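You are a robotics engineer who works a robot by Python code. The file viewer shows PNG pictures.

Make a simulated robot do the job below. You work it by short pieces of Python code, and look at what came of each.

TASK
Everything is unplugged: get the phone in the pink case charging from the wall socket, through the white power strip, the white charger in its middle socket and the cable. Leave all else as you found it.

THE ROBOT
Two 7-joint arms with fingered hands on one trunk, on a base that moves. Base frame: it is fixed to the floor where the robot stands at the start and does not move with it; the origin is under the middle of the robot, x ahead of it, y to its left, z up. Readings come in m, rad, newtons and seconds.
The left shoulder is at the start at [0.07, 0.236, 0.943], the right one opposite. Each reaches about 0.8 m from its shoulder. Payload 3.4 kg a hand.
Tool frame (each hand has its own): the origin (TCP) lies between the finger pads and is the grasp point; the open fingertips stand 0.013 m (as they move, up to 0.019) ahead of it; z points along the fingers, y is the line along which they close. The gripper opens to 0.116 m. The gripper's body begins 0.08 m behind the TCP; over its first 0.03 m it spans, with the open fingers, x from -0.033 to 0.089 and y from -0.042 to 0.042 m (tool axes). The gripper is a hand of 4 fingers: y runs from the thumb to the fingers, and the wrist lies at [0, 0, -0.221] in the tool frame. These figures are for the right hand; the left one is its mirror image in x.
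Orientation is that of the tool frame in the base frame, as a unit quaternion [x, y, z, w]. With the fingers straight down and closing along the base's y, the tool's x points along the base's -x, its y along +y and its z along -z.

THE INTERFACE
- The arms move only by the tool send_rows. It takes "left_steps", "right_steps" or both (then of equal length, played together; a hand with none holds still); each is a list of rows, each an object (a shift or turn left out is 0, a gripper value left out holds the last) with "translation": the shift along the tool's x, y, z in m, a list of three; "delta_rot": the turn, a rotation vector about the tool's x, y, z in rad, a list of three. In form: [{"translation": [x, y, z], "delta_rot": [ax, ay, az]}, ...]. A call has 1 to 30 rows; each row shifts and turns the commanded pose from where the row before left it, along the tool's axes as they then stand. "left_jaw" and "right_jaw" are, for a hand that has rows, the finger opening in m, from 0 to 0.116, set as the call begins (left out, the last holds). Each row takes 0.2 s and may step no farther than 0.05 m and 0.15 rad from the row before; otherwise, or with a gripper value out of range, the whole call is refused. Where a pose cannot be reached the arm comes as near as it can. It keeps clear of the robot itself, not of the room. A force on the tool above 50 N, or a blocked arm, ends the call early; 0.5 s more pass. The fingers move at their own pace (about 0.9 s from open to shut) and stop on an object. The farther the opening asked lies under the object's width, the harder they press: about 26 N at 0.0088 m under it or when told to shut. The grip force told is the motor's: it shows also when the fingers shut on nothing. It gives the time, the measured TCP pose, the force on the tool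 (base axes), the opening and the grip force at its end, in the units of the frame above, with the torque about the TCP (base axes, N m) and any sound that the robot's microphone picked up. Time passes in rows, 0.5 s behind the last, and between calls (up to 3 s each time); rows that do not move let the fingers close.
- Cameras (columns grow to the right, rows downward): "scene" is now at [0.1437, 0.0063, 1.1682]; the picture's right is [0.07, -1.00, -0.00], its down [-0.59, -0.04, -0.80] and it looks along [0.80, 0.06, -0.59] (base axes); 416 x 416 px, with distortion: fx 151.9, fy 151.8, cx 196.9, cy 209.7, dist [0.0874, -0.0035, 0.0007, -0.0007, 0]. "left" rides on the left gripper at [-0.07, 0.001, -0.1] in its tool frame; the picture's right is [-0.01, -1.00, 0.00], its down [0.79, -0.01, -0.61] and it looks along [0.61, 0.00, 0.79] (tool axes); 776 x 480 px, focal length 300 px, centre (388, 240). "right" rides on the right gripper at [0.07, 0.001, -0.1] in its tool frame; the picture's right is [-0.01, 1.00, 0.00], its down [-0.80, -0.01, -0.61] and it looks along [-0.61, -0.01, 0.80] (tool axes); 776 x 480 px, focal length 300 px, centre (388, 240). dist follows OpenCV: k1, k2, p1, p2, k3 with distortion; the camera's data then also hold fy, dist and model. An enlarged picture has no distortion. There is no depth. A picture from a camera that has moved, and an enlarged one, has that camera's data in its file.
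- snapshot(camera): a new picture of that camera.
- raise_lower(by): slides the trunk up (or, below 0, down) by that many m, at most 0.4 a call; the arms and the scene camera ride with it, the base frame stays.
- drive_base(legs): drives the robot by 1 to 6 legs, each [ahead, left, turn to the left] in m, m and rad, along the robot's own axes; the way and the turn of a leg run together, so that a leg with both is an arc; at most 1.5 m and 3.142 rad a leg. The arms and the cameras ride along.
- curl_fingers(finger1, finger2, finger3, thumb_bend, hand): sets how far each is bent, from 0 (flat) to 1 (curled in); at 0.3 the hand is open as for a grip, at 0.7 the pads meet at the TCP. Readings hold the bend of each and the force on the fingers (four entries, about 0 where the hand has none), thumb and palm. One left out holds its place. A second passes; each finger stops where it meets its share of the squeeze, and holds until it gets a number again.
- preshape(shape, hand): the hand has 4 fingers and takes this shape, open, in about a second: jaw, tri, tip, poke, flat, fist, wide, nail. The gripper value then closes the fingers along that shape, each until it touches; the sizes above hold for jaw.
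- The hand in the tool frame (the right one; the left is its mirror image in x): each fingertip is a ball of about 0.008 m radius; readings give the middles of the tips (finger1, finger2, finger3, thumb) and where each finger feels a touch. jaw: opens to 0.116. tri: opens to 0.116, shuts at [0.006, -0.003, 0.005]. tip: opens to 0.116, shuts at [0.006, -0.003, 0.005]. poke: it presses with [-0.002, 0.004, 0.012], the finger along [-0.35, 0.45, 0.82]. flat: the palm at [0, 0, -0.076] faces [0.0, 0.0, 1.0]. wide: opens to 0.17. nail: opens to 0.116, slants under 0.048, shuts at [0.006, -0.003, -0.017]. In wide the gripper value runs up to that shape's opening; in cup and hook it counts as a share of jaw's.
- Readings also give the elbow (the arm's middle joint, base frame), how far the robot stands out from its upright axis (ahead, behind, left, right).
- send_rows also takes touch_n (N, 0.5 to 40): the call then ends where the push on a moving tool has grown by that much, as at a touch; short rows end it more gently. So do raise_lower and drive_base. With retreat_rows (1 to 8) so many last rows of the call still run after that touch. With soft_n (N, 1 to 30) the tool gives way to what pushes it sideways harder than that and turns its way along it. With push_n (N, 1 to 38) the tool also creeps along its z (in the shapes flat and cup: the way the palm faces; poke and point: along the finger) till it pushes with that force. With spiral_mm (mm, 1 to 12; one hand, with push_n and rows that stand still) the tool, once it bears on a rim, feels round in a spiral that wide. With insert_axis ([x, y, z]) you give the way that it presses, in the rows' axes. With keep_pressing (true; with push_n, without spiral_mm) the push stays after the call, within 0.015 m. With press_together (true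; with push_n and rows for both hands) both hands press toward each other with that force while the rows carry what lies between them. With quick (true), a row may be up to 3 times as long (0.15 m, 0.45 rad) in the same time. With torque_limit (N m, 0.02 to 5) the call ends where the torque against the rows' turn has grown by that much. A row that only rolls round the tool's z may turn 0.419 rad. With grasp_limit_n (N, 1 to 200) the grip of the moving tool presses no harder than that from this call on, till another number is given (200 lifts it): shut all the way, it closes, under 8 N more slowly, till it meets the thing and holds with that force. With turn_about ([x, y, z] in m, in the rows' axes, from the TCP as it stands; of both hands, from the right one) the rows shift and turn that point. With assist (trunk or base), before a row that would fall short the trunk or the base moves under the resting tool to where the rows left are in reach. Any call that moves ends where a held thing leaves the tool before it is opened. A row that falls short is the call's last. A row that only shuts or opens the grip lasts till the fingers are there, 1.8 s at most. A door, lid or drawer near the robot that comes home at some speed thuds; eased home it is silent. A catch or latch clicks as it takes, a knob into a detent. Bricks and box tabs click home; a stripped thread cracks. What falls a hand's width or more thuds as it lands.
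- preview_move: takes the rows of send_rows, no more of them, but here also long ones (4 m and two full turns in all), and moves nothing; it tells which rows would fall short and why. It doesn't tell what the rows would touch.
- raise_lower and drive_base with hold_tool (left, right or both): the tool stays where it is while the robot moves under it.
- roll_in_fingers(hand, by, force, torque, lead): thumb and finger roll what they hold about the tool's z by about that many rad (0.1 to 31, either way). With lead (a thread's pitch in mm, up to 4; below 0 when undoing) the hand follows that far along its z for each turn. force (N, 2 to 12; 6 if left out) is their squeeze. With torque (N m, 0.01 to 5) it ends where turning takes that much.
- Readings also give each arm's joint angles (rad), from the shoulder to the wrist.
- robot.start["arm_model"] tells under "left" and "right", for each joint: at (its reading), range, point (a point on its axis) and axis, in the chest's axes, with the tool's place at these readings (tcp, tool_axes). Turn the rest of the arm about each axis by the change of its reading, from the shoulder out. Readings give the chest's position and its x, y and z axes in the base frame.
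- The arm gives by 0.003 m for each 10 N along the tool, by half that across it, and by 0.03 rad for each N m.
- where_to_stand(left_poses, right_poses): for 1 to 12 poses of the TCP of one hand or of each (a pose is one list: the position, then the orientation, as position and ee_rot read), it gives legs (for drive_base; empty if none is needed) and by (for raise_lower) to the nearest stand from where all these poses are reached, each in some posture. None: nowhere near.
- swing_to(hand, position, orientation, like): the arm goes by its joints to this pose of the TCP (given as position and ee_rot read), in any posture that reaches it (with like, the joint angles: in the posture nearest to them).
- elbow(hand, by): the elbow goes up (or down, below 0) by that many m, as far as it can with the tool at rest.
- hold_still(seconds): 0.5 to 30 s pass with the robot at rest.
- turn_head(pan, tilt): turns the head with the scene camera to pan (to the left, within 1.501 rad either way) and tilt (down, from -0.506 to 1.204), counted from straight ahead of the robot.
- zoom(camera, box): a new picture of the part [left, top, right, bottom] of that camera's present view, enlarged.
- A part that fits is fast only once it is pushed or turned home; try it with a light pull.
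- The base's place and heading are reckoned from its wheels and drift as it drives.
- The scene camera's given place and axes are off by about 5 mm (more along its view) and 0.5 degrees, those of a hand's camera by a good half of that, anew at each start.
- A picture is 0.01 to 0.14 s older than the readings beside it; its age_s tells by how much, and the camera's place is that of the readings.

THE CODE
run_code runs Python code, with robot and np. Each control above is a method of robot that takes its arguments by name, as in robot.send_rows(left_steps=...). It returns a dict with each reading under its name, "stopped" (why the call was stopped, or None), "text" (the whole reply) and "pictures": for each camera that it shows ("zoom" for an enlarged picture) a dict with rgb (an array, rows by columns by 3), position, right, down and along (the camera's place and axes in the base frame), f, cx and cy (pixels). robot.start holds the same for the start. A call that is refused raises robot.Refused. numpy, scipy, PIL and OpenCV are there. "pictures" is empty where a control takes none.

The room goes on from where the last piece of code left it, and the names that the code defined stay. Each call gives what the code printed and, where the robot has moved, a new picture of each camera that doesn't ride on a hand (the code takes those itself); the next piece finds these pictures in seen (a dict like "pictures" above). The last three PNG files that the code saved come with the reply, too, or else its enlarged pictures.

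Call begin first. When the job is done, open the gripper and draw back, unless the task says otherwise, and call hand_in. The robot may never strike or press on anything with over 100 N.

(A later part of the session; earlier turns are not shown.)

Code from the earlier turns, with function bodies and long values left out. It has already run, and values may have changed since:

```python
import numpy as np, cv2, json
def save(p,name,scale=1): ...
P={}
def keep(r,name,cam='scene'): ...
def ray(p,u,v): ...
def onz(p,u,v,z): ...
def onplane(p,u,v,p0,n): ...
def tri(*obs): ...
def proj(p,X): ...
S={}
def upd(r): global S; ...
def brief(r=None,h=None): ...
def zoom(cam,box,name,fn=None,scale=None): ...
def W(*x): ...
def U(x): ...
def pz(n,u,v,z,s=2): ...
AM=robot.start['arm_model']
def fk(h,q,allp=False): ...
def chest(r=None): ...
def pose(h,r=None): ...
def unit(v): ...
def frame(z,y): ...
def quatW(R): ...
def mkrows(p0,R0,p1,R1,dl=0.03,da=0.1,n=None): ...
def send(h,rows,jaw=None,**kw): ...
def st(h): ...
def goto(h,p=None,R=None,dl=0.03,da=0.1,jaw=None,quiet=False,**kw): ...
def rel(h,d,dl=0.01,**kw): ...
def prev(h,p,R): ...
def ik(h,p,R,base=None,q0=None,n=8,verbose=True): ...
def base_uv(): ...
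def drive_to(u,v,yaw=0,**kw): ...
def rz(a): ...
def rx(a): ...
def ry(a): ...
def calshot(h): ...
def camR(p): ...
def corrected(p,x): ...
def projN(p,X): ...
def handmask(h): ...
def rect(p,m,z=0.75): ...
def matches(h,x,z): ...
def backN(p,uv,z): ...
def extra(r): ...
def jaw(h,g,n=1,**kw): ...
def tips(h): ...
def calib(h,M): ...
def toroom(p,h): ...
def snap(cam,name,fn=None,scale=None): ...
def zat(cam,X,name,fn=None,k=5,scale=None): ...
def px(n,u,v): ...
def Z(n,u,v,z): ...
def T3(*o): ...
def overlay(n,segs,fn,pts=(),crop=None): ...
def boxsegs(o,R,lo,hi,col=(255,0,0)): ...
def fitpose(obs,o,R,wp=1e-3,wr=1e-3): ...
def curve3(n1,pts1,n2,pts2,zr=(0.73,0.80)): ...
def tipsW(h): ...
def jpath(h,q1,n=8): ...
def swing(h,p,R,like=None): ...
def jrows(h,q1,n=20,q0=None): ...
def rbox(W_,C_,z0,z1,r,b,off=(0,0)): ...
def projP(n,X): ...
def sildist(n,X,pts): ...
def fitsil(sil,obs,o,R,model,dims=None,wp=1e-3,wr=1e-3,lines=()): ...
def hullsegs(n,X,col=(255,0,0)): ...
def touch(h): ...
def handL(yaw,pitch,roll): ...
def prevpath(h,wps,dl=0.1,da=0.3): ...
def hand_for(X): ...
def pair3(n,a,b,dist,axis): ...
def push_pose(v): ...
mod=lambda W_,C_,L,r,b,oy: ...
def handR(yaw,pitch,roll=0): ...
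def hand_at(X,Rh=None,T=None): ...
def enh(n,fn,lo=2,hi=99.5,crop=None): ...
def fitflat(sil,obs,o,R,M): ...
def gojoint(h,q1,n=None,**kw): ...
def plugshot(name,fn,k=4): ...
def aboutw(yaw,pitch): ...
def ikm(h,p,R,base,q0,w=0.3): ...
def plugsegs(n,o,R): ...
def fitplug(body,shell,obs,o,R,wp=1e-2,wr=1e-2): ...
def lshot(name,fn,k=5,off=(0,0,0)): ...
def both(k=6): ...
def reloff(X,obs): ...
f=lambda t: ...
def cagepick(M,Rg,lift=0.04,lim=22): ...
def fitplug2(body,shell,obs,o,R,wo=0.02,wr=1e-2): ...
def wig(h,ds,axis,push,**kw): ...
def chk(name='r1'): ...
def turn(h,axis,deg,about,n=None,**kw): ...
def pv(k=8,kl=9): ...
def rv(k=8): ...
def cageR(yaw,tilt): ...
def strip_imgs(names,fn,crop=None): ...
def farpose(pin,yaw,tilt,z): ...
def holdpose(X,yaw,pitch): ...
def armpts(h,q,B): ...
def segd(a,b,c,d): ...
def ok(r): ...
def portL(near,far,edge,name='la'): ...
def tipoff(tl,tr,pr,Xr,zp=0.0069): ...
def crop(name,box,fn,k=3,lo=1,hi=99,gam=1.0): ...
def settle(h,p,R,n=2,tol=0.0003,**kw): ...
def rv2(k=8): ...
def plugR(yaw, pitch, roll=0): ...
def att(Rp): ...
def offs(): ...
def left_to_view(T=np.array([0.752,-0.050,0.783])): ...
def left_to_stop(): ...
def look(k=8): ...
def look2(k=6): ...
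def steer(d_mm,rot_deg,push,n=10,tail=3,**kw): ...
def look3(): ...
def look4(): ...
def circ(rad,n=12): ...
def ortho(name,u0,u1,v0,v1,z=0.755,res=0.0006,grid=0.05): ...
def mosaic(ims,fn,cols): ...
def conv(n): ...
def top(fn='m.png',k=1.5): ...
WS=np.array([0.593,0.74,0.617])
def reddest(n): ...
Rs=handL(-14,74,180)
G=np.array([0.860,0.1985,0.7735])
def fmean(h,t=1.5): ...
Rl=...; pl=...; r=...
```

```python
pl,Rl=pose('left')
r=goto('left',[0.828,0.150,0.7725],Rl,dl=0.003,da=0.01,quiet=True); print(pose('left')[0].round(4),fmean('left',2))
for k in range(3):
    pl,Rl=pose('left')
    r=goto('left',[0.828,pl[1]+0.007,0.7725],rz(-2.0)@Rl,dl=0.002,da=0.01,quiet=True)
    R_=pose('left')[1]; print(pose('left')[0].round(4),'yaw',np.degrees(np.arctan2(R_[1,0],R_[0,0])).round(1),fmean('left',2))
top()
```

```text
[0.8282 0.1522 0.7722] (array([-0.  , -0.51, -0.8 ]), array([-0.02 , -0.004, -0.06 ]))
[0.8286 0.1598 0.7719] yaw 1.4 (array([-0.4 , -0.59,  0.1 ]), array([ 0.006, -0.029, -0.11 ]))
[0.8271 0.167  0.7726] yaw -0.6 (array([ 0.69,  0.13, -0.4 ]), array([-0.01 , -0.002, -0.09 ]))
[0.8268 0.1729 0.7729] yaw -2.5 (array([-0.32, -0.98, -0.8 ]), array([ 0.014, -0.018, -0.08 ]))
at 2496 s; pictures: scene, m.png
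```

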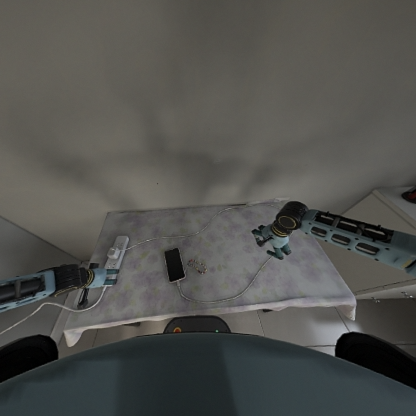

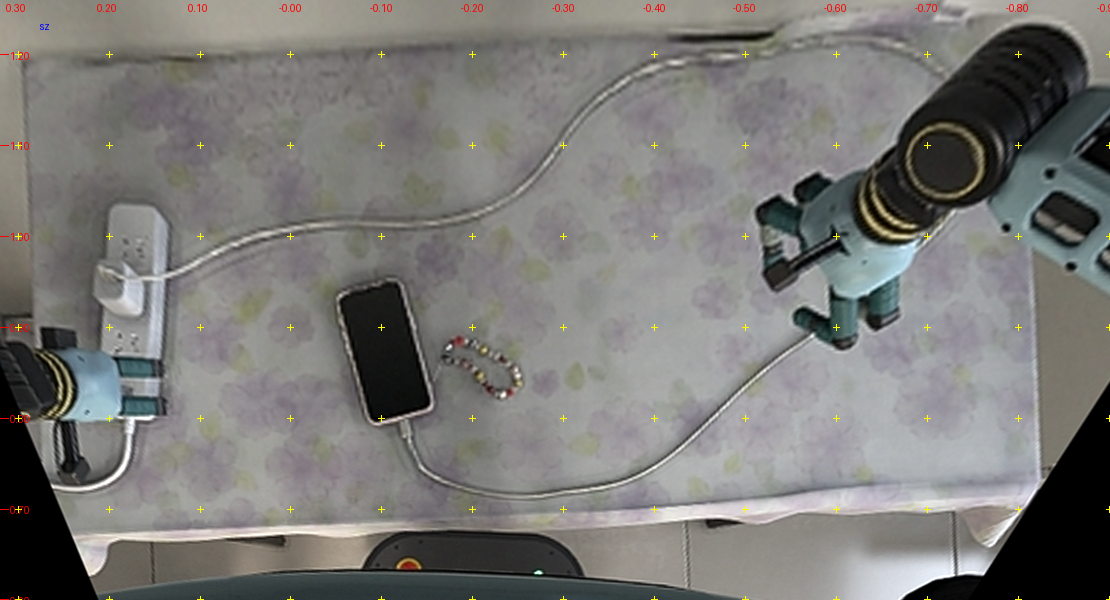

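```python
pl,Rl=pose('left')
r=goto('left',[0.828,0.174,0.7722],rz(-4.5)@Rl,dl=0.002,da=0.01,quiet=True); print(fmean('left',2))
r=jaw('left',0.054,4); st('left'); touch('left')
r=jaw('left',0.062,4); st('left'); touch('left')
r=upd(robot.hold_still(seconds=3)); touch('left'); snap('left','l0','l0.png')
r=jaw('left',0.076,4); r=upd(robot.hold_still(seconds=5)); touch('left'); snap('left','l1','l1.png')
```

```text
(array([ 0.3 ,  1.08, -0.3 ]), array([-0.008, -0.012,  0.09 ]))
left p [0.8284 0.1753 0.7733] z [ 0.271 -0.04  -0.962] y [-0.121 -0.993  0.007] F [-0.3  0.5  0.8] T [-0.01  0.01 -0.02] gap 0.0535 gf 0.1 ff [0.1, 0.1, 0.3, 0.1, 0.4, 0.0] j [0.873, 1.435, -1.883, 1.92, 0.6, -0.517, -0.56]
['left_touch: [-, -, -, [-0.0192, -0.0274, 0.0042]]']
left p [0.8284 0.1752 0.7734] z [ 0.271 -0.04  -0.962] y [-0.121 -0.993  0.007] F [ 0.  -0.1  0. ] T [0.   0.   0.04] gap 0.0614 gf 0.0 ff [0.0, 0.2, 0.1, 0.0, 0.1, 0.0] j [0.873, 1.435, -1.883, 1.92, 0.6, -0.517, -0.56]
[]
[]
[]
at 2512 s; pictures: scene, l0.png, l1.png
```

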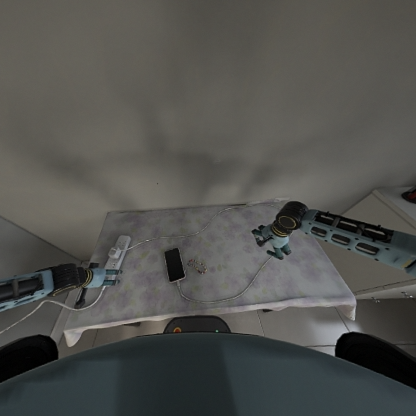

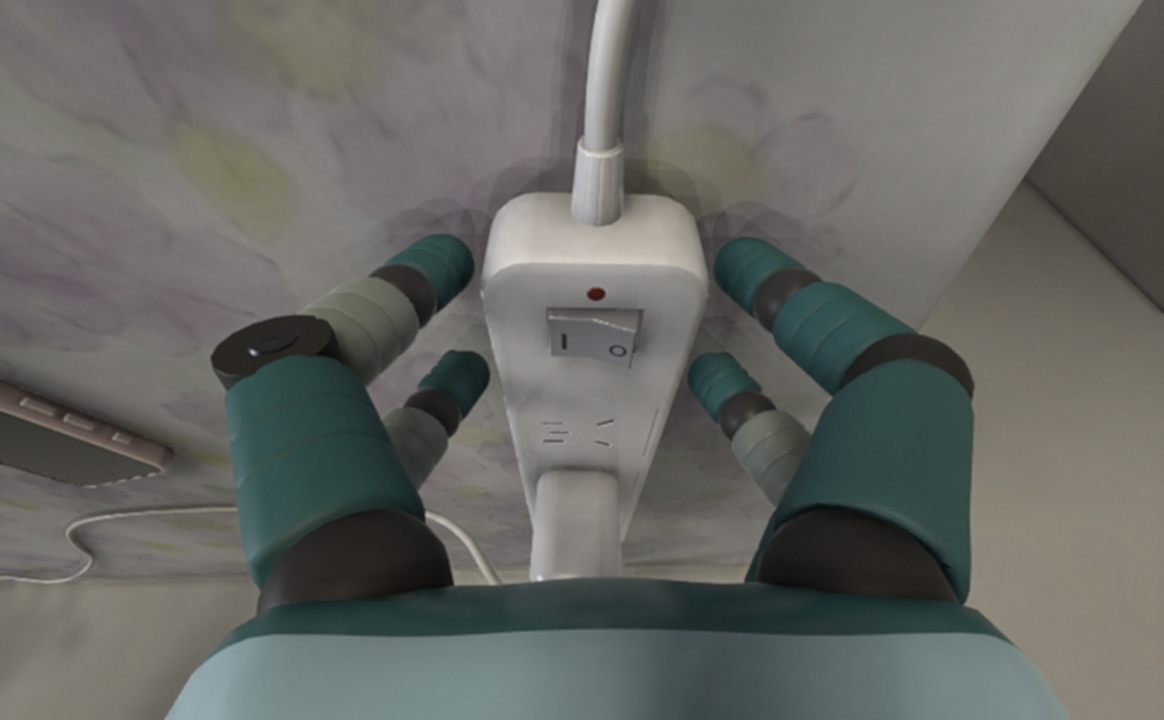

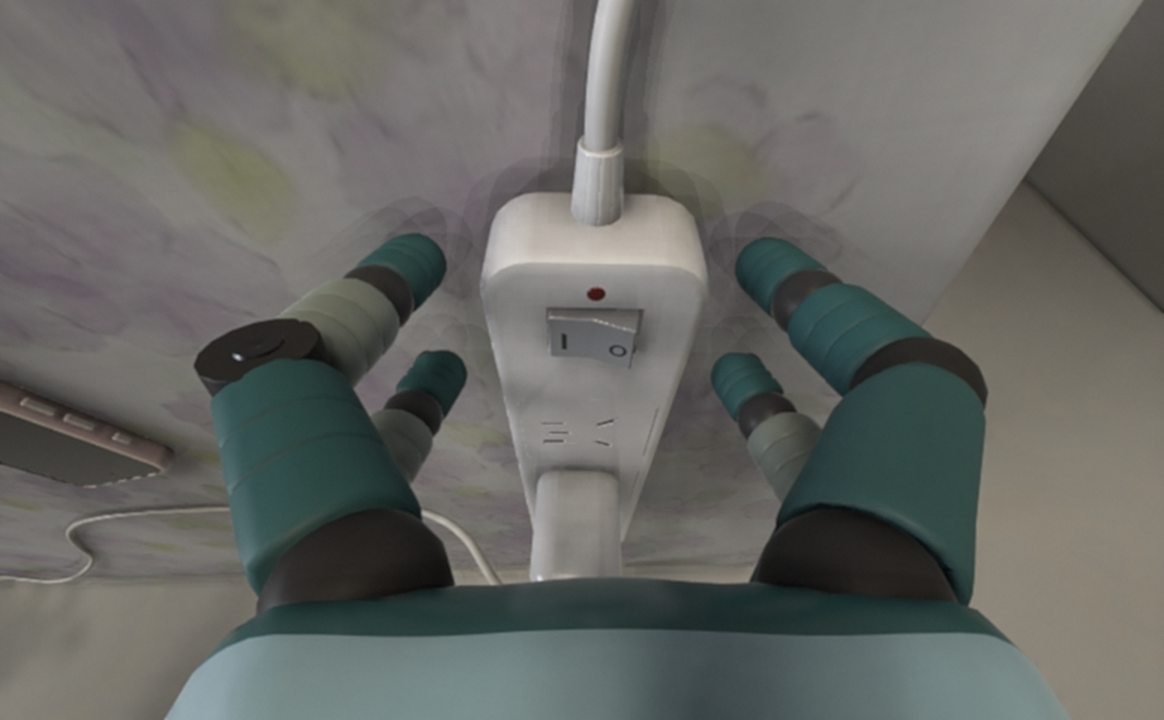

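```python
r=rel('left',[-0.005,0,0.045],dl=0.008,touch_n=3)
wps=[([0.83,0.174,0.803],handL(-7,50,180))]
prevpath('left',wps)
r=goto('left',[0.815,0.176,0.82],handL(-7,52,180),dl=0.008,da=0.05,touch_n=3)
snap('left','l0','l0.png')
zat('left',np.array([0.89,0.168,0.785]),'k5','k5.png',k=6); enh('k5','k5.png',0.5,99.8)
zat('left',np.array([0.905,0.166,0.835]),'k6','k6.png',k=6); enh('k6','k6.png',0.5,99.8)
```

```text
left p [0.8241 0.1745 0.8171] z [ 0.277 -0.039 -0.96 ] y [-0.127 -0.992  0.003] F [1.  0.5 0.4] T [ 0.01  0.03 -0.02] gap 0.0742 gf 0.0 ff [0.0, 0.0, 0.0, 0.0, 0.0, 0.0] j [0.915, 1.574, -1.84, 2.077, 0.689, -0.588, -0.674]
2 every row is in reach
left p [0.8155 0.1746 0.8194] z [ 0.609 -0.075 -0.79 ] y [-0.12  -0.993  0.001] F [ 0.2 -0.5  0.7] T [-0.03 -0.03 -0.01] gap 0.0742 gf 0.1 ff [0.0, 0.0, 0.1, 0.1, 0.0, 0.0] j [0.836, 1.618, -2.051, 2.1, -0.642, -0.518, 0.476]
   err [ 0.0005 -0.0014 -0.0006] [-0.001  0.003  0.002]
at 2516 s; pictures: scene, l0.png, k5.png, k6.png
```

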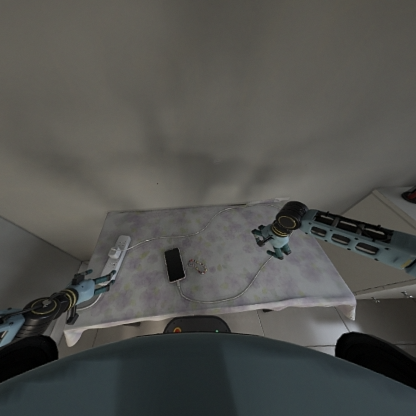

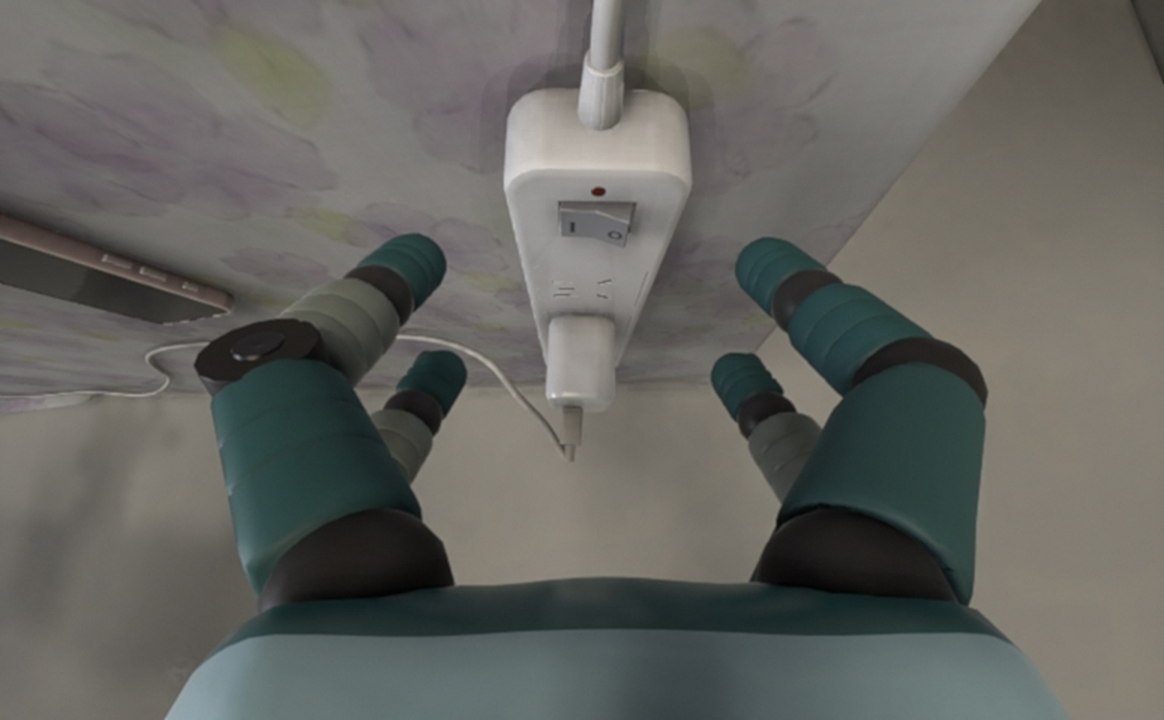

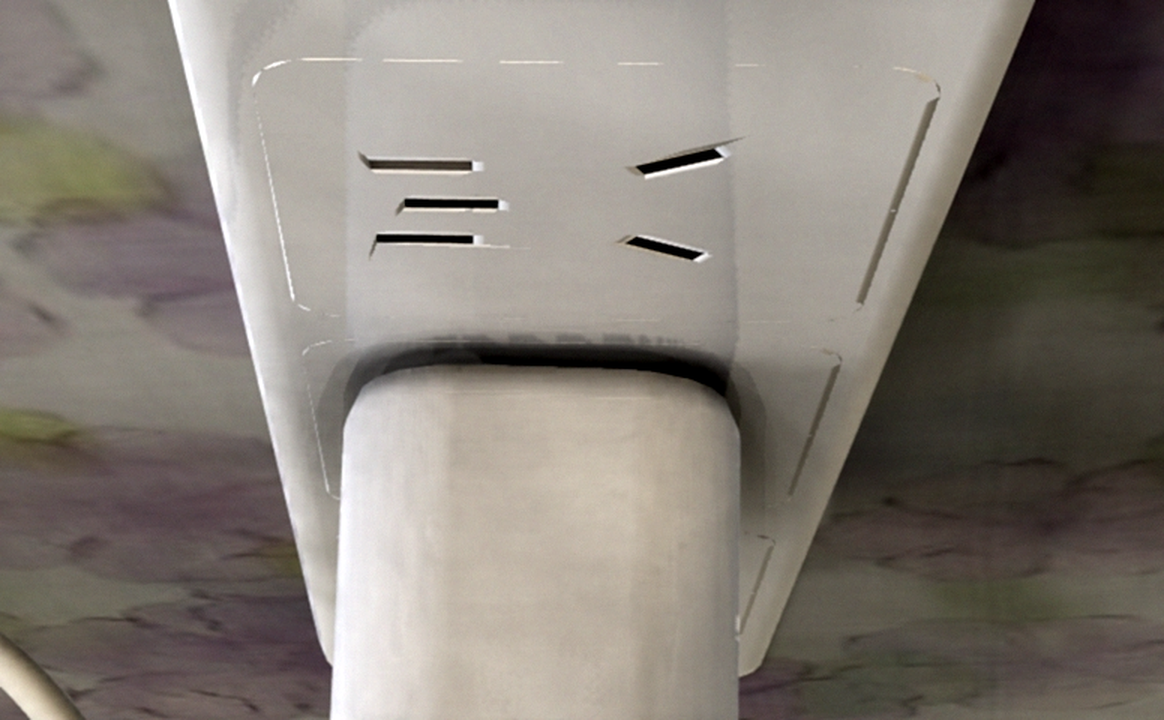

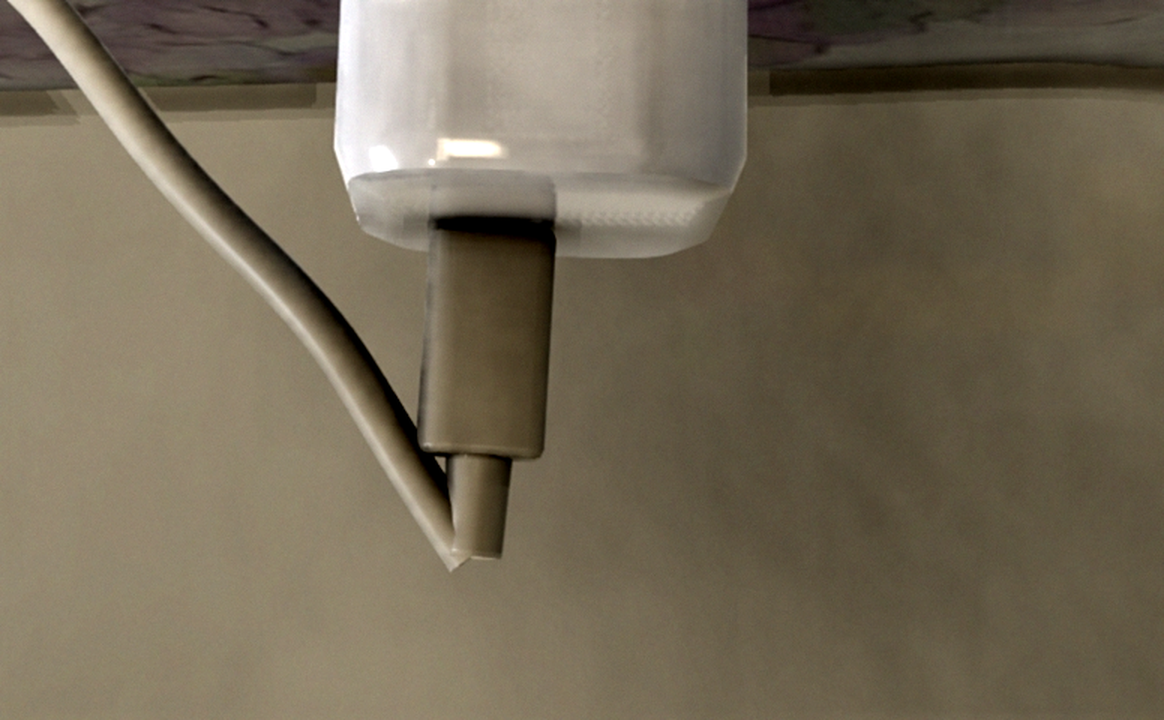

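```python
r=goto('left',[0.78,0.20,0.92],handL(-7,75,180),dl=0.015,da=0.06,quiet=True); print(ok(r))
r=goto('right',[0.84,-0.25,0.86],handR(20,90,180),dl=0.025,da=0.1,jaw=0.09)
snap('right','r0','r0.png'); ortho('r0',0.70,0.96,-0.34,-0.06,z=0.755,res=0.0004,grid=0.02).save('m.png')
```

```text
True
right p [ 0.8389 -0.2491  0.8587] z [-0.004 -0.007 -1.   ] y [-0.343  0.939 -0.006] F [0.1 0.2 0.5] T [-0.01  0.01  0.01] gap 0.089 gf 0.0 ff [0.0, 0.0, 0.1, 0.0, 0.0, 0.0] j [1.009, 0.463, -1.62, 1.85, 0.998, -1.44, -0.525]
   err [-0.0011  0.0009 -0.0013] [-0.007  0.004  0.001]
at 2522 s; pictures: scene, r0.png, m.png
```

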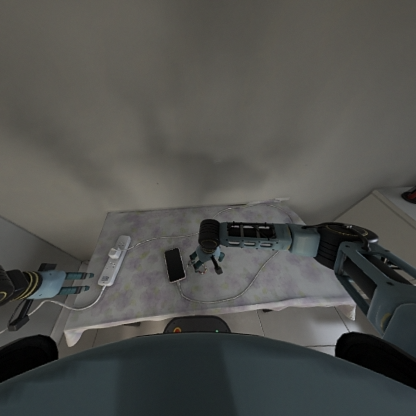

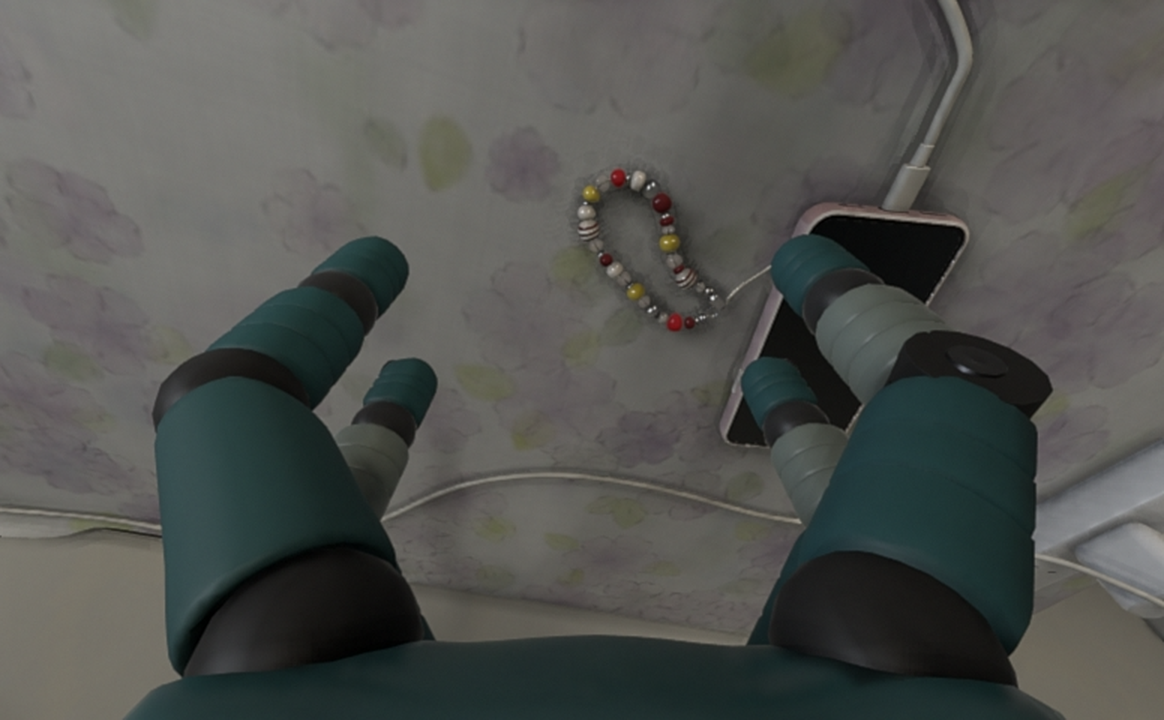

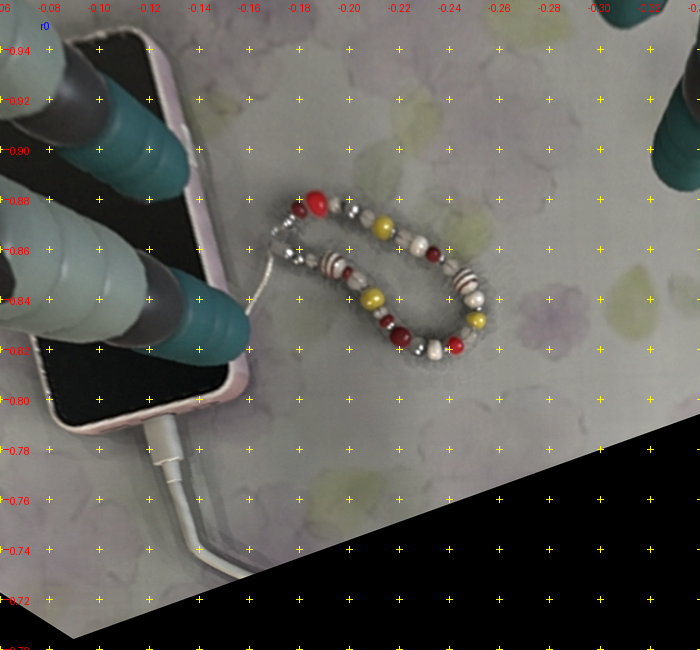

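```python
r=upd(robot.preshape(shape='poke',hand='right'))
PKr=np.array([0.0019,0.0011,0.0056]); Rk=handR(20,90,180)
B=np.array([0.842,-0.229,0.7625])
r=goto('right',B+[0,0,0.018]-Rk@PKr,Rk,dl=0.01,touch_n=3); zat('right',B,'k5','k5.png',k=3)
if ok(r): r=rel('right',[0,0,-0.022],dl=0.0015,touch_n=2); touch('right'); zat('right',B,'k6','k6.png',k=3)
```

```text
right p [ 0.8445 -0.2322  0.7863] z [-0.004 -0.001 -1.   ] y [-0.345  0.939  0.   ] F [-0.4 -0.7  0.2] T [-0.01  0.01 -0.02] gap 0.0 gf 0.1 ff [0.0, 0.0, 0.0, 0.0, 0.0, 0.0] j [0.915, 0.335, -1.689, 1.585, 0.922, -1.281, -0.579]
   err [ 0.0004 -0.0028  0.0002] [-0.001  0.004  0.003]
STOPPED: stopped in row 15 (right hand): the force on the tool changed by as much as was asked; the commanded pose now lies on the row's line, as far along as the tool got
  >> stopped in row 15 (right hand): the force on the tool changed by as much as was asked; the commanded pose now lies on the row's line, as far along as the tool got
right p [ 0.8443 -0.2317  0.7669] z [-0.004 -0.001 -1.   ] y [-0.345  0.939  0.   ] F [-0.9  0.4  0.9] T [-0.01 -0.01 -0.01] gap 0.0 gf 0.0 ff [0.0, 0.0, 0.0, 0.0, 1.3, 0.1] j [0.885, 0.311, -1.702, 1.515, 0.904, -1.239, -0.6]
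['right_touch: [-, -, -, [0.0024, -0.0014, 0.0159]]']
at 2531 s; pictures: scene, k5.png, k6.png
```

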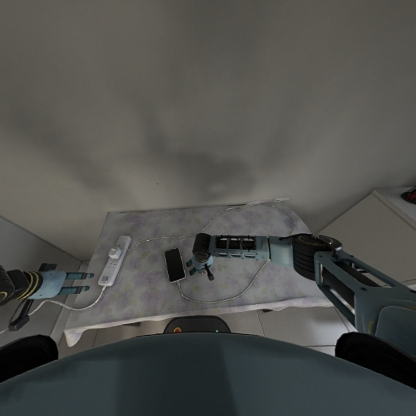

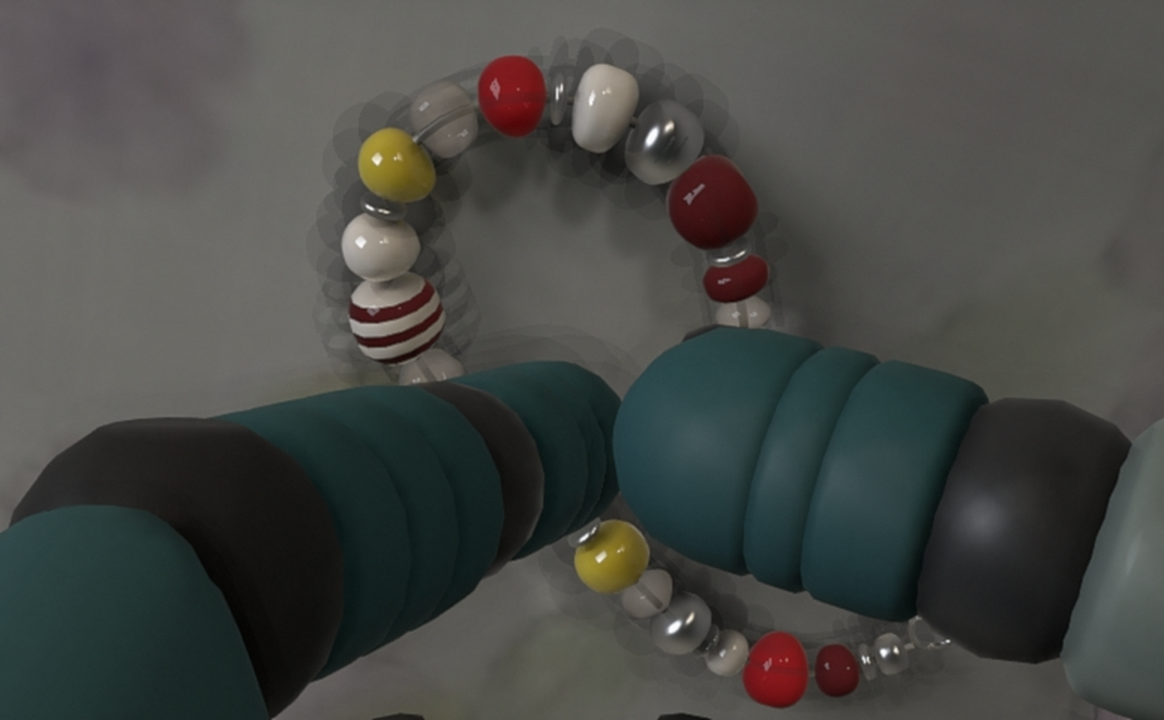

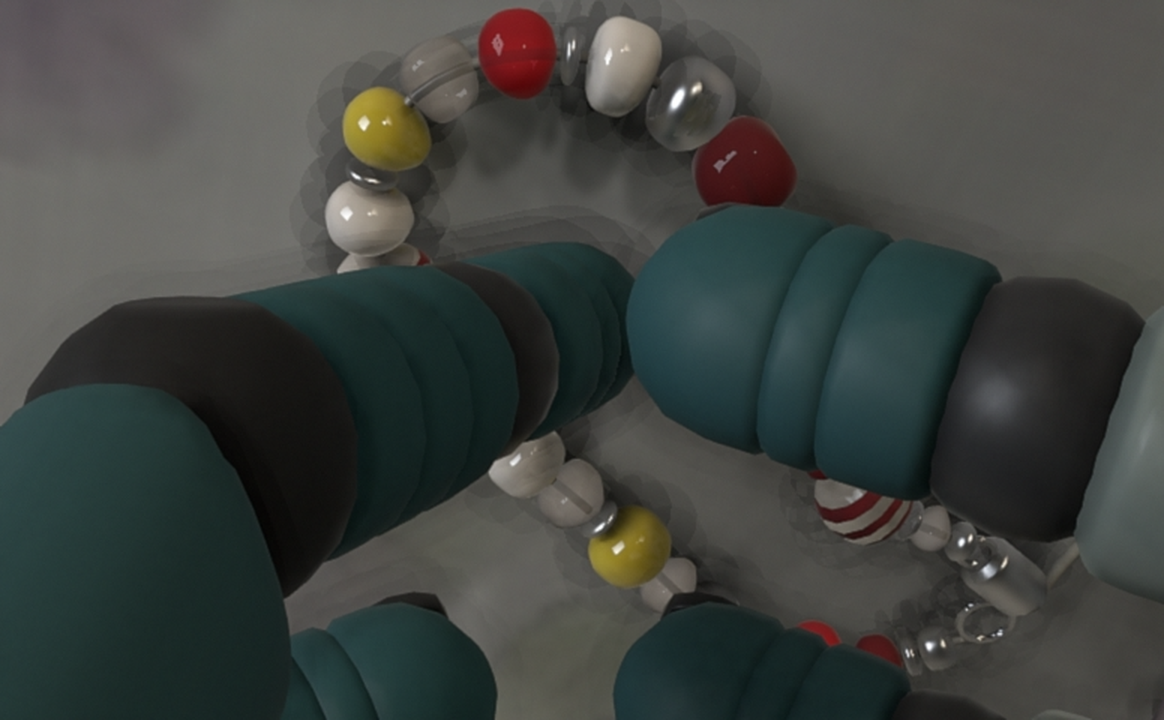

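```python
r=rel('right',[0,0,0.0013],dl=0.0007)
r=rel('right',[-0.043,-0.016,0],dl=0.003,touch_n=2)
snap('right','r0','r0.png')
```

```text
right p [ 0.846  -0.2296  0.7682] z [-0.004 -0.001 -1.   ] y [-0.345  0.939  0.   ] F [-0.2 -0.   0.4] T [-0.01 -0.03  0.02] gap 0.0 gf 0.1 ff [0.0, 0.1, 0.0, 0.1, 0.0, 0.0] j [0.887, 0.309, -1.7, 1.517, 0.904, -1.241, -0.599]
right p [ 0.8011 -0.2465  0.7668] z [-0.002 -0.001 -1.   ] y [-0.345  0.939  0.   ] F [-0.2  0.2  0.1] T [ 0.03 -0.01 -0.01] gap 0.0 gf 0.1 ff [0.0, 0.0, 0.0, 0.1, 0.1, 0.1] j [0.848, 0.41, -1.74, 1.7, 0.819, -1.262, -0.492]
at 2536 s; pictures: scene, r0.png
```

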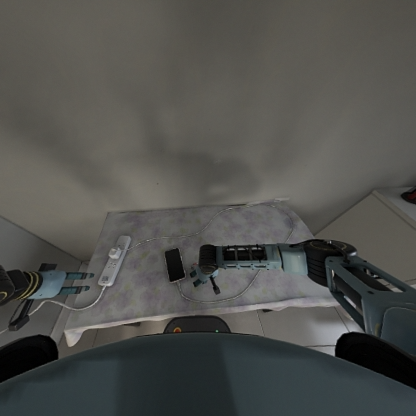

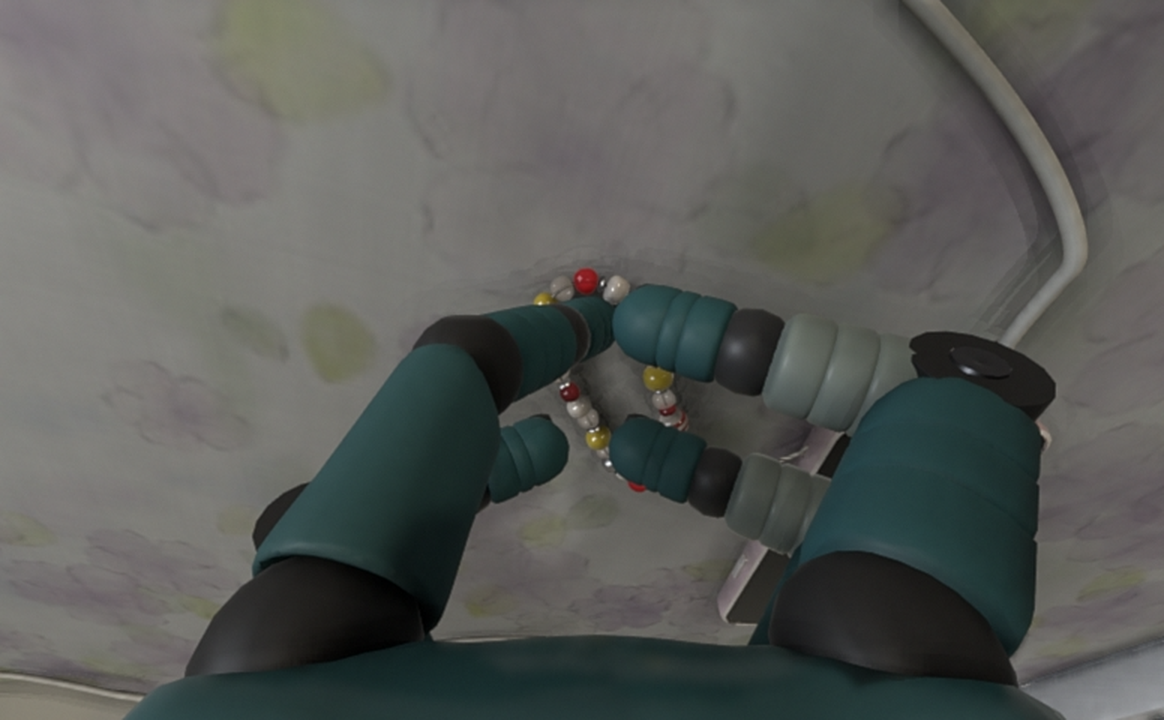

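```python
r=rel('right',[-0.018,-0.009,0.0003],dl=0.002,touch_n=1.5)
r=rel('right',[0.005,0.003,0.001],dl=0.002)
r=rel('right',[0,0,0.03],dl=0.004)
r=goto('right',[0.80,-0.25,0.87],handR(20,90,180),dl=0.015,quiet=True)
r=upd(robot.preshape(shape='jaw',hand='right'))
snap('right','r0','r0.png'); mosaic([ortho(n,0.68,0.98,-0.36,-0.04,z=0.755,res=0.0006,grid=0.05) for n in ('r2R','r0')],'m.png',2)
```

```text
right p [ 0.7846 -0.2546  0.7681] z [-0.002 -0.001 -1.   ] y [-0.345  0.939  0.   ] F [ 0.3 -0.6 -0.2] T [0.02 0.   0.  ] gap 0.0 gf 0.1 ff [0.0, 0.0, 0.1, 0.1, 0.0, 0.0] j [0.833, 0.456, -1.758, 1.773, 0.782, -1.267, -0.456]
right p [ 0.7884 -0.2519  0.7696] z [-0.004 -0.001 -1.   ] y [-0.345  0.939  0.   ] F [-0.5 -1.2  0.6] T [0.03 0.02 0.03] gap 0.0 gf 0.0 ff [0.1, 0.0, 0.0, 0.0, 0.0, 0.0] j [0.838, 0.442, -1.751, 1.752, 0.796, -1.269, -0.466]
right p [ 0.787  -0.2525  0.7974] z [-0.002 -0.001 -1.   ] y [-0.345  0.939  0.   ] F [ 0.2  0.  -0.6] T [-0.02  0.02 -0.03] gap 0.0 gf 0.0 ff [0.0, 0.0, 0.0, 0.0, 0.0, 0.2] j [0.873, 0.473, -1.724, 1.85, 0.822, -1.335, -0.445]
at 2544 s; pictures: scene, r0.png, m.png
```

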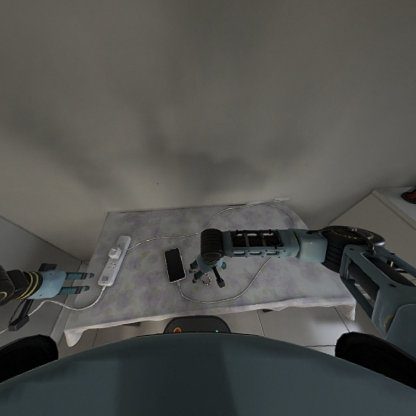

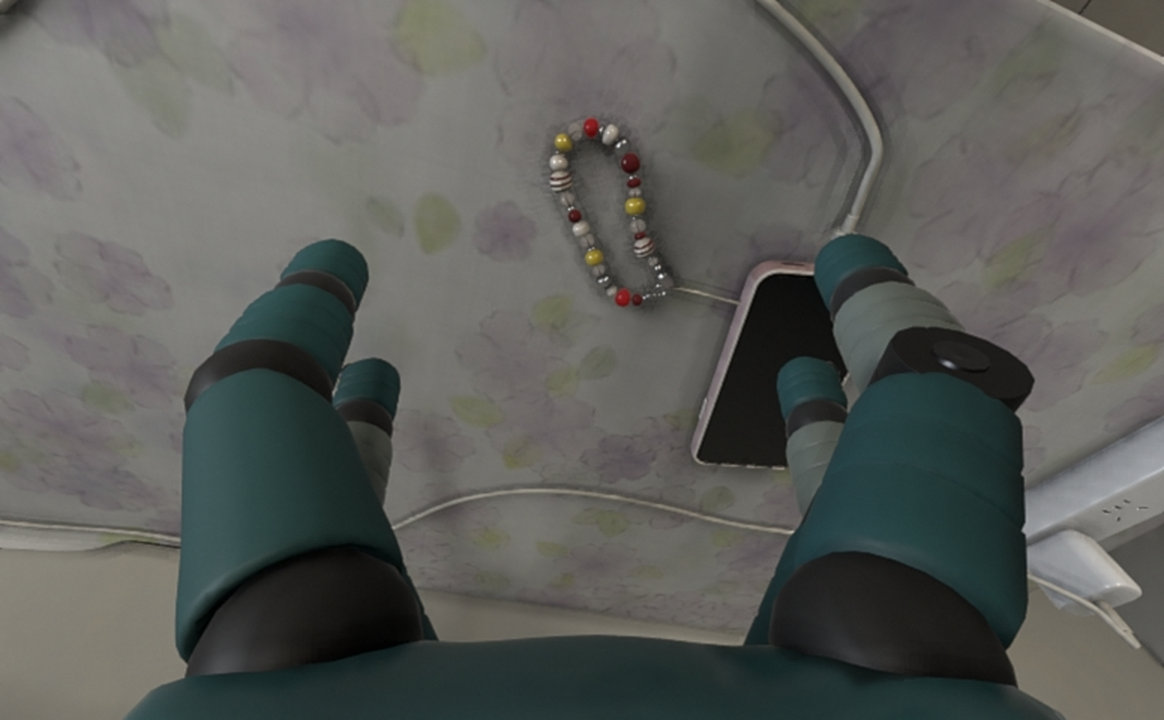

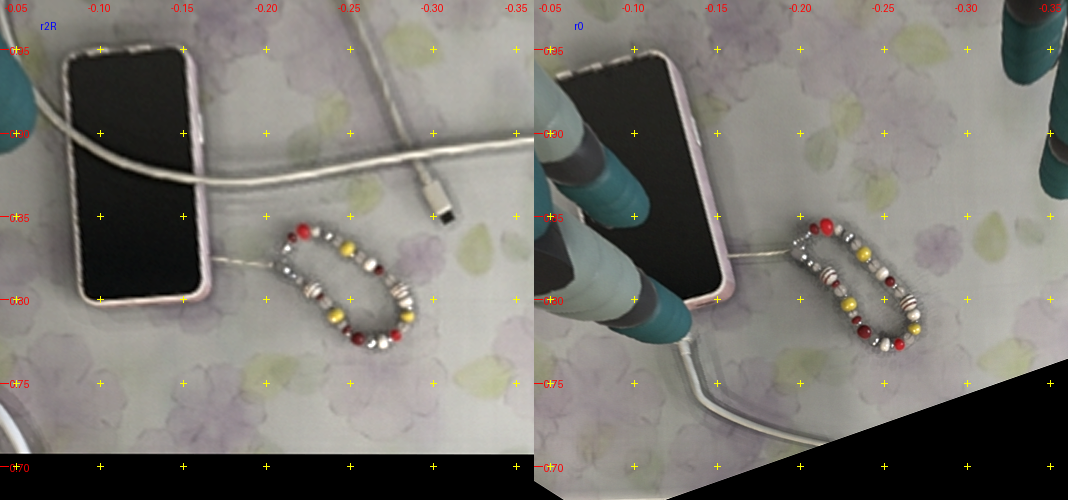

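```python
print(S['text'][:2500]); print(base_uv())
for k in ('w5_full','w6_full','w7_full','w8'):
    print(k,P[k].get('tcp'))
```

```text
time_s: 2543.8
left_position: [0.8041, 0.0476, 0.9205]
left_ee_rot: [0.979, -0.156, 0.131, 0.021]
left_force: [-0.1, 0.2, 1.1]
left_torque: [0.02, -0.02, -0.03]
left_finger_gap: 0.0743
left_finger_force: 0.1
left_shape: jaw
left_bend: [0.44, 0.44, 0.44, 0.45]
left_finger forces: [0.0, 0.0, 0.0, 0.0, 0.1, 0.0]
left_fingertips: [[-0.0188, 0.0464, 0.0044], [0.0189, 0.0455, 0.0049], [0.0186, -0.0462, 0.0044], [-0.0192, -0.0451, 0.0036]]
left_joint angles: [0.473, 2.033, -1.33, 2.391, 0.983, -0.508, -0.871]
left_elbow: [0.5902, 0.1867, 1.3674]
right_position: [0.7407, -0.3974, 0.8697]
right_ee_rot: [-0.075, 0.997, 0.0, 0.003]
right_force: [0.5, -0.4, 0.7]
right_torque: [-0.01, -0.02, 0.0]
right_finger_gap: 0.1148
right_finger_force: 0.0
right_shape: jaw
right_bend: [0.31, 0.31, 0.31, 0.3]
right_finger forces: [0.1, 0.1, 0.0, 0.0, 0.1, 0.0]
right_fingertips: [[0.0186, 0.064, 0.0053], [-0.0185, 0.0645, 0.0055], [-0.019, -0.0651, 0.0055], [0.0174, -0.064, 0.0054]]
right_joint angles: [0.986, 0.503, -1.642, 2.0, 0.949, -1.477, -0.41]
right_elbow: [0.6384, -0.6813, 1.135]
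trunk travel left (down, up): [-0.784, 0.156]
robot x, y, heading: [0.4465, -0.2824, -0.232]
stands out: [0.369, 0.263, 0.558, 0.399]
chest position: [0.4466, -0.2837, 1.2771]
chest axes: [[0.9725, -0.2331, -0.0015], [0.2331, 0.9725, -0.0012], [0.0017, 0.0008, 1.0]]
head pan, tilt: [0.0, 0.902]
[ 0.4922 -0.192  -0.04    1.2771]
w5_full (array([0.5943, 0.6912, 0.609 ]), array([[ 0.0145, -0.9985, -0.0527],
       [-0.2619, -0.0547,  0.9636],
       [-0.965 , -0.0001, -0.2623]]))
w6_full (array([0.5936, 0.6924, 0.6355]), array([[ 0.0028, -1.    ,  0.0058],
       [-0.1051,  0.0055,  0.9944],
       [-0.9945, -0.0034, -0.1051]]))
w7_full (array([0.594 , 0.7072, 0.7   ]), array([[-0.0049, -1.    , -0.0032],
       [-0.8497,  0.0024,  0.5272],
       [-0.5272,  0.0053, -0.8497]]))
w8 (array([0.5926, 0.7041, 0.7022]), array([[ 0.0025, -1.    ,  0.0067],
       [-0.8508,  0.0014,  0.5255],
       [-0.5255, -0.0069, -0.8507]]))
at 2544 s; pictures: none, as the robot has not moved
```

```python
print([np.round(x,3) for x in AM['left']['point'][:3]] if isinstance(AM['left'],dict) else AM['left'])
R7=P['w7_full']['tcp'][1]; R6=P['w6_full']['tcp'][1]
print(np.round(handL(90,58,0),2), np.round(handL(90,6,0),2))
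for base in [(0.40,0.06,0.3,1.13),(0.40,0.08,0.5,1.10),(0.42,0.08,0.4,1.05)]:
    print(base)
    ik('left',[0.56,0.70,0.70],R7,base=base); print('  -'); ik('left',[0.56,0.69,0.635],handL(90,15,0),base=base)
```

```text
[array([0.067, 0.169, 0.   ]), array([0.067, 0.236, 0.   ]), array([0.13 , 0.273, 0.037])]
[[-0.   -1.    0.  ]
 [-0.85  0.    0.53]
 [-0.53  0.   -0.85]] [[-0.   -1.    0.  ]
 [-0.1   0.    0.99]
 [-0.99  0.   -0.1 ]]
(0.4, 0.06, 0.3, 1.13)
  margin 0.11 [-1.04  1.99 -0.03  1.8   0.72 -0.76 -2.26] elbow [0.42 0.58 1.16]
  margin 0.11 [ 0.1  -0.14  0.86  1.8   2.76  1.24 -1.18] elbow [0.44 0.3  0.86]
  margin 0.25 [ 1.45 -0.15  2.26  1.8  -0.65 -0.5   0.58] elbow [0.66 0.37 1.08]
  margin 0.11 [-1.04  1.93  0.01  1.8  -2.43  0.8   0.82] elbow [0.41 0.58 1.15]
  margin 0.34 [ 0.31  1.52 -1.08  1.8  -2.52  1.01  0.48] elbow [0.34 0.57 1.1 ]
  -
  margin 0.46 [ 0.23  0.88 -1.24  1.27 -0.32 -1.54 -2.2 ] elbow [0.39 0.51 0.94]
  margin 0.57 [-0.24  0.17  0.15  1.27  1.8   0.99  0.43] elbow [0.34 0.34 0.86]
  margin 0.37 [-0.25  0.39 -0.11  1.27 -1.1  -1.17 -2.63] elbow [0.33 0.39 0.88]
  margin 0.12 [ 0.88 -0.28  2.3   1.27  1.74 -0.72 -1.25] elbow [0.6  0.31 0.95]
  margin 0.01 [ 0.9   0.78 -2.33  1.27 -2.85  1.55  1.35] elbow [0.49 0.52 0.99]
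(0.4, 0.08, 0.5, 1.1)
  margin 0.00 [-1.15  2.28  0.21  1.82  0.9  -0.81 -2.32] elbow [0.4  0.58 1.15]
  margin 0.16 [ 0.1  -0.11  0.49  1.81  2.7   1.38 -1.04] elbow [0.4  0.33 0.83]
  margin 0.03 [ 1.77 -0.24  2.54  1.81 -0.52 -0.24  0.18] elbow [0.6  0.41 1.13]
  margin 0.00 [-1.15  2.27  0.22  1.82 -2.25  0.82  0.82] elbow [0.4  0.58 1.15]
  margin 0.36 [ 0.92  1.29 -1.51  1.81 -2.5   1.21  0.35] elbow [0.3  0.58 1.04]
  -
  margin 0.57 [-0.14  0.17 -0.09  1.35  1.84  1.06  0.29] elbow [0.32 0.35 0.83]
  margin 0.20 [-0.11  0.32 -0.27  1.35 -1.14 -1.19 -2.8 ] elbow [0.31 0.39 0.84]
  margin 0.03 [ 1.14 -0.37  2.54  1.35  1.51 -0.9  -1.34] elbow [0.59 0.35 0.97]
  margin 0.03 [ 1.08  0.6  -2.41  1.35 -2.83  1.62  1.24] elbow [0.45 0.54 0.97]
(0.42, 0.08, 0.4, 1.05)
  margin 0.47 [-0.58  1.98 -0.21  2.04  0.84 -0.93 -2.48] elbow [0.37 0.59 1.12]
  margin 0.13 [ 0.1  -0.15  0.69  2.04  2.73  1.5  -1.22] elbow [0.45 0.32 0.78]
  margin 0.11 [ 1.92 -0.14  2.46  2.04 -0.57 -0.35  0.11] elbow [0.64 0.41 1.12]
  margin 0.46 [-0.04  1.65 -0.56  2.04 -2.4   1.16  0.4 ] elbow [0.31 0.59 1.05]
  -
  margin 0.57 [-0.38  0.17  0.09  1.7   1.94  1.07  0.12] elbow [0.3  0.34 0.79]
  margin 0.00 [ 1.27 -0.37  2.57  1.7   1.35 -0.88 -1.07] elbow [0.65 0.34 0.95]
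  margin 0.00 [ 1.24  0.86 -2.52  1.7  -2.86  1.73  1.3 ] elbow [0.47 0.57 0.97]
at 2544 s; pictures: none, as the robot has not moved
```

```python
r=goto('right',[0.88,-0.42,1.07],handR(10,65,180),dl=0.025,da=0.08)
r=goto('left',[0.82,0.12,0.98],handL(-7,75,180),dl=0.025,da=0.08,jaw=0.03)
print([l for l in S['text'].split('\n') if 'stands' in l or 'elbow' in l])
r=drive_to(0.39,-0.19,-0.04)
r=drive_to(0.39,0.05,0.3)
r=upd(robot.turn_head(pan=0.6,tilt=0.8)); snap('scene','s3','s3.png'); st('left'); st('right')
```

```text
right p [ 0.8801 -0.4223  1.0703] z [ 0.413  0.073 -0.908] y [-0.175  0.985 -0.   ] F [-0.1  1.1 -0.1] T [ 0.01 -0.03 -0.02] gap 0.1161 gf 0.1 ff [0.1, 0.0, 0.0, 0.1, 0.0, 0.1] j [1.237, 1.339, -1.258, 2.505, 1.164, -1.368, -0.609]
   err [ 0.0001 -0.0023  0.0003] [-0.001  0.003  0.001]
  >> left hand out of reach, approached as far as the arm can: row 4 (row 4: joint 4 at its end (1 is at the shoulder); short by 0.011 m and 0.0 rad)
left p [0.8069 0.1459 0.9629] z [ 0.261 -0.031 -0.965] y [-0.123 -0.992 -0.002] F [-0.2  0.6  0.5] T [-0.03 -0.01 -0.03] gap 0.0287 gf 0.0 ff [0.0, 0.1, 0.1, 0.0, 0.0, 0.0] j [0.531, 1.969, -1.127, 2.515, 1.084, -0.768, -0.787]
   err [-0.0131  0.0259 -0.0171] [ 0.001 -0.004 -0.002]
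['left_elbow: [0.5968, 0.1922, 1.3551]', 'right_elbow: [0.4805, -0.8053, 1.2572]', 'stands out: [0.443, 0.263, 0.568, 0.559]']
base [ 0.389  -0.1945 -0.044   1.2775]
base [0.3872 0.0542 0.302  1.2767]
left p [0.5714 0.4839 0.9623] z [ 0.252  0.057 -0.966] y [ 0.22  -0.975 -0.   ] F [ 0.3 -0.8 -0.6] T [-0.02 -0.    0.01] gap 0.0275 gf 0.0 ff [0.0, 0.0, 0.1, 0.1, 0.0, 0.0] j [0.531, 1.967, -1.126, 2.512, 1.093, -0.771, -0.794]
right p [ 0.8337 -0.0258  1.0693] z [ 0.363  0.206 -0.909] y [-0.497  0.868 -0.002] F [-0.4 -0.2 -0.1] T [0.01 0.02 0.01] gap 0.1161 gf 0.0 ff [0.0, 0.0, 0.0, 0.0, 0.0, 0.0] j [1.237, 1.34, -1.258, 2.506, 1.164, -1.368, -0.609]
at 2554 s; pictures: scene, s3.png
```

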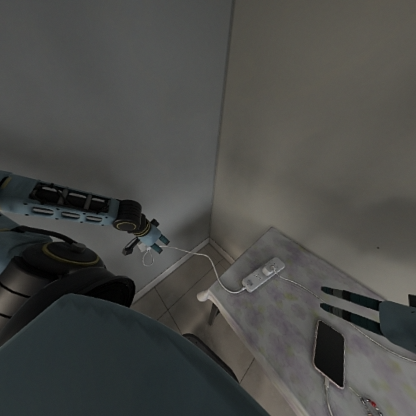

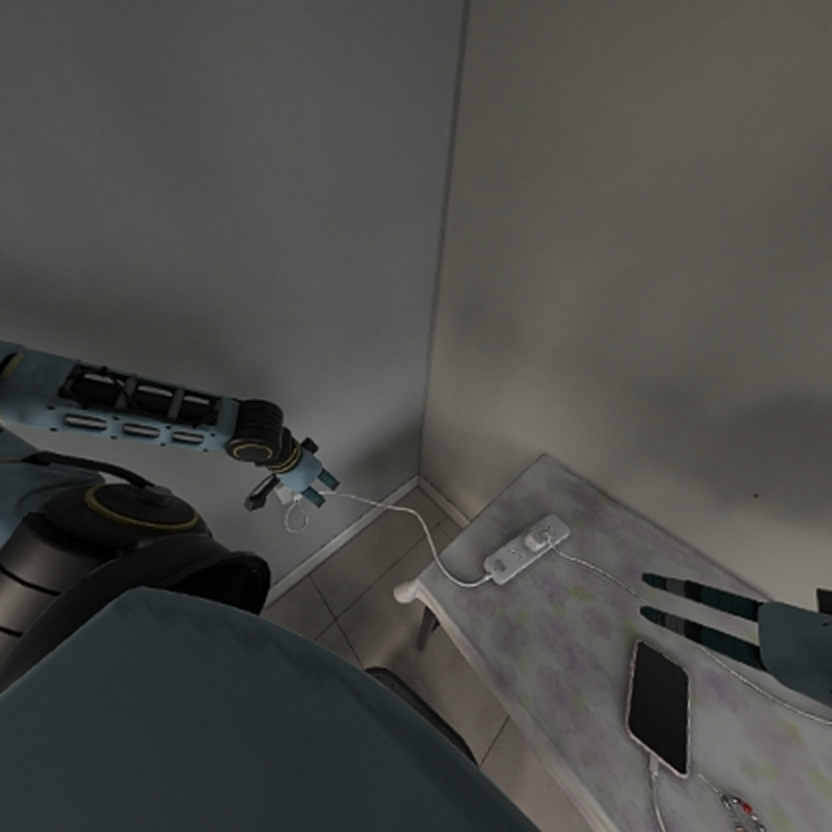

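```python
import inspect
print(base_uv())
st('left'); st('right')
print(WS)
print(list(P.keys())[-30:])
```

```text
[0.3872 0.0542 0.302  1.2767]
left p [0.5714 0.4839 0.9623] z [ 0.252  0.057 -0.966] y [ 0.22  -0.975 -0.   ] F [ 0.3 -0.8 -0.6] T [-0.02 -0.    0.01] gap 0.0275 gf 0.0 ff [0.0, 0.0, 0.1, 0.1, 0.0, 0.0] j [0.531, 1.967, -1.126, 2.512, 1.093, -0.771, -0.794]
right p [ 0.8337 -0.0258  1.0693] z [ 0.363  0.206 -0.909] y [-0.497  0.868 -0.002] F [-0.4 -0.2 -0.1] T [0.01 0.02 0.01] gap 0.1161 gf 0.0 ff [0.0, 0.0, 0.0, 0.0, 0.0, 0.0] j [1.237, 1.34, -1.258, 2.506, 1.164, -1.368, -0.609]
[0.593 0.74  0.617]
['dr', 't0_full', 't0', 't1_full', 't1', 't2_full', 't2', 'raA', 'lp_full', 'lp', 'tab0R', 'rz0R', 'r2R', 'plugAR', 'usb1AR', 's2R', 'l2R', 'sRR', 'k3_full', 'k3', 'k4_full', 'k4', 'k5_full', 'k5', 'k6_full', 'k6', 'pan0', 'pan1', 'pan2', 'pan3']
at 2554 s; pictures: none, as the robot has not moved
```

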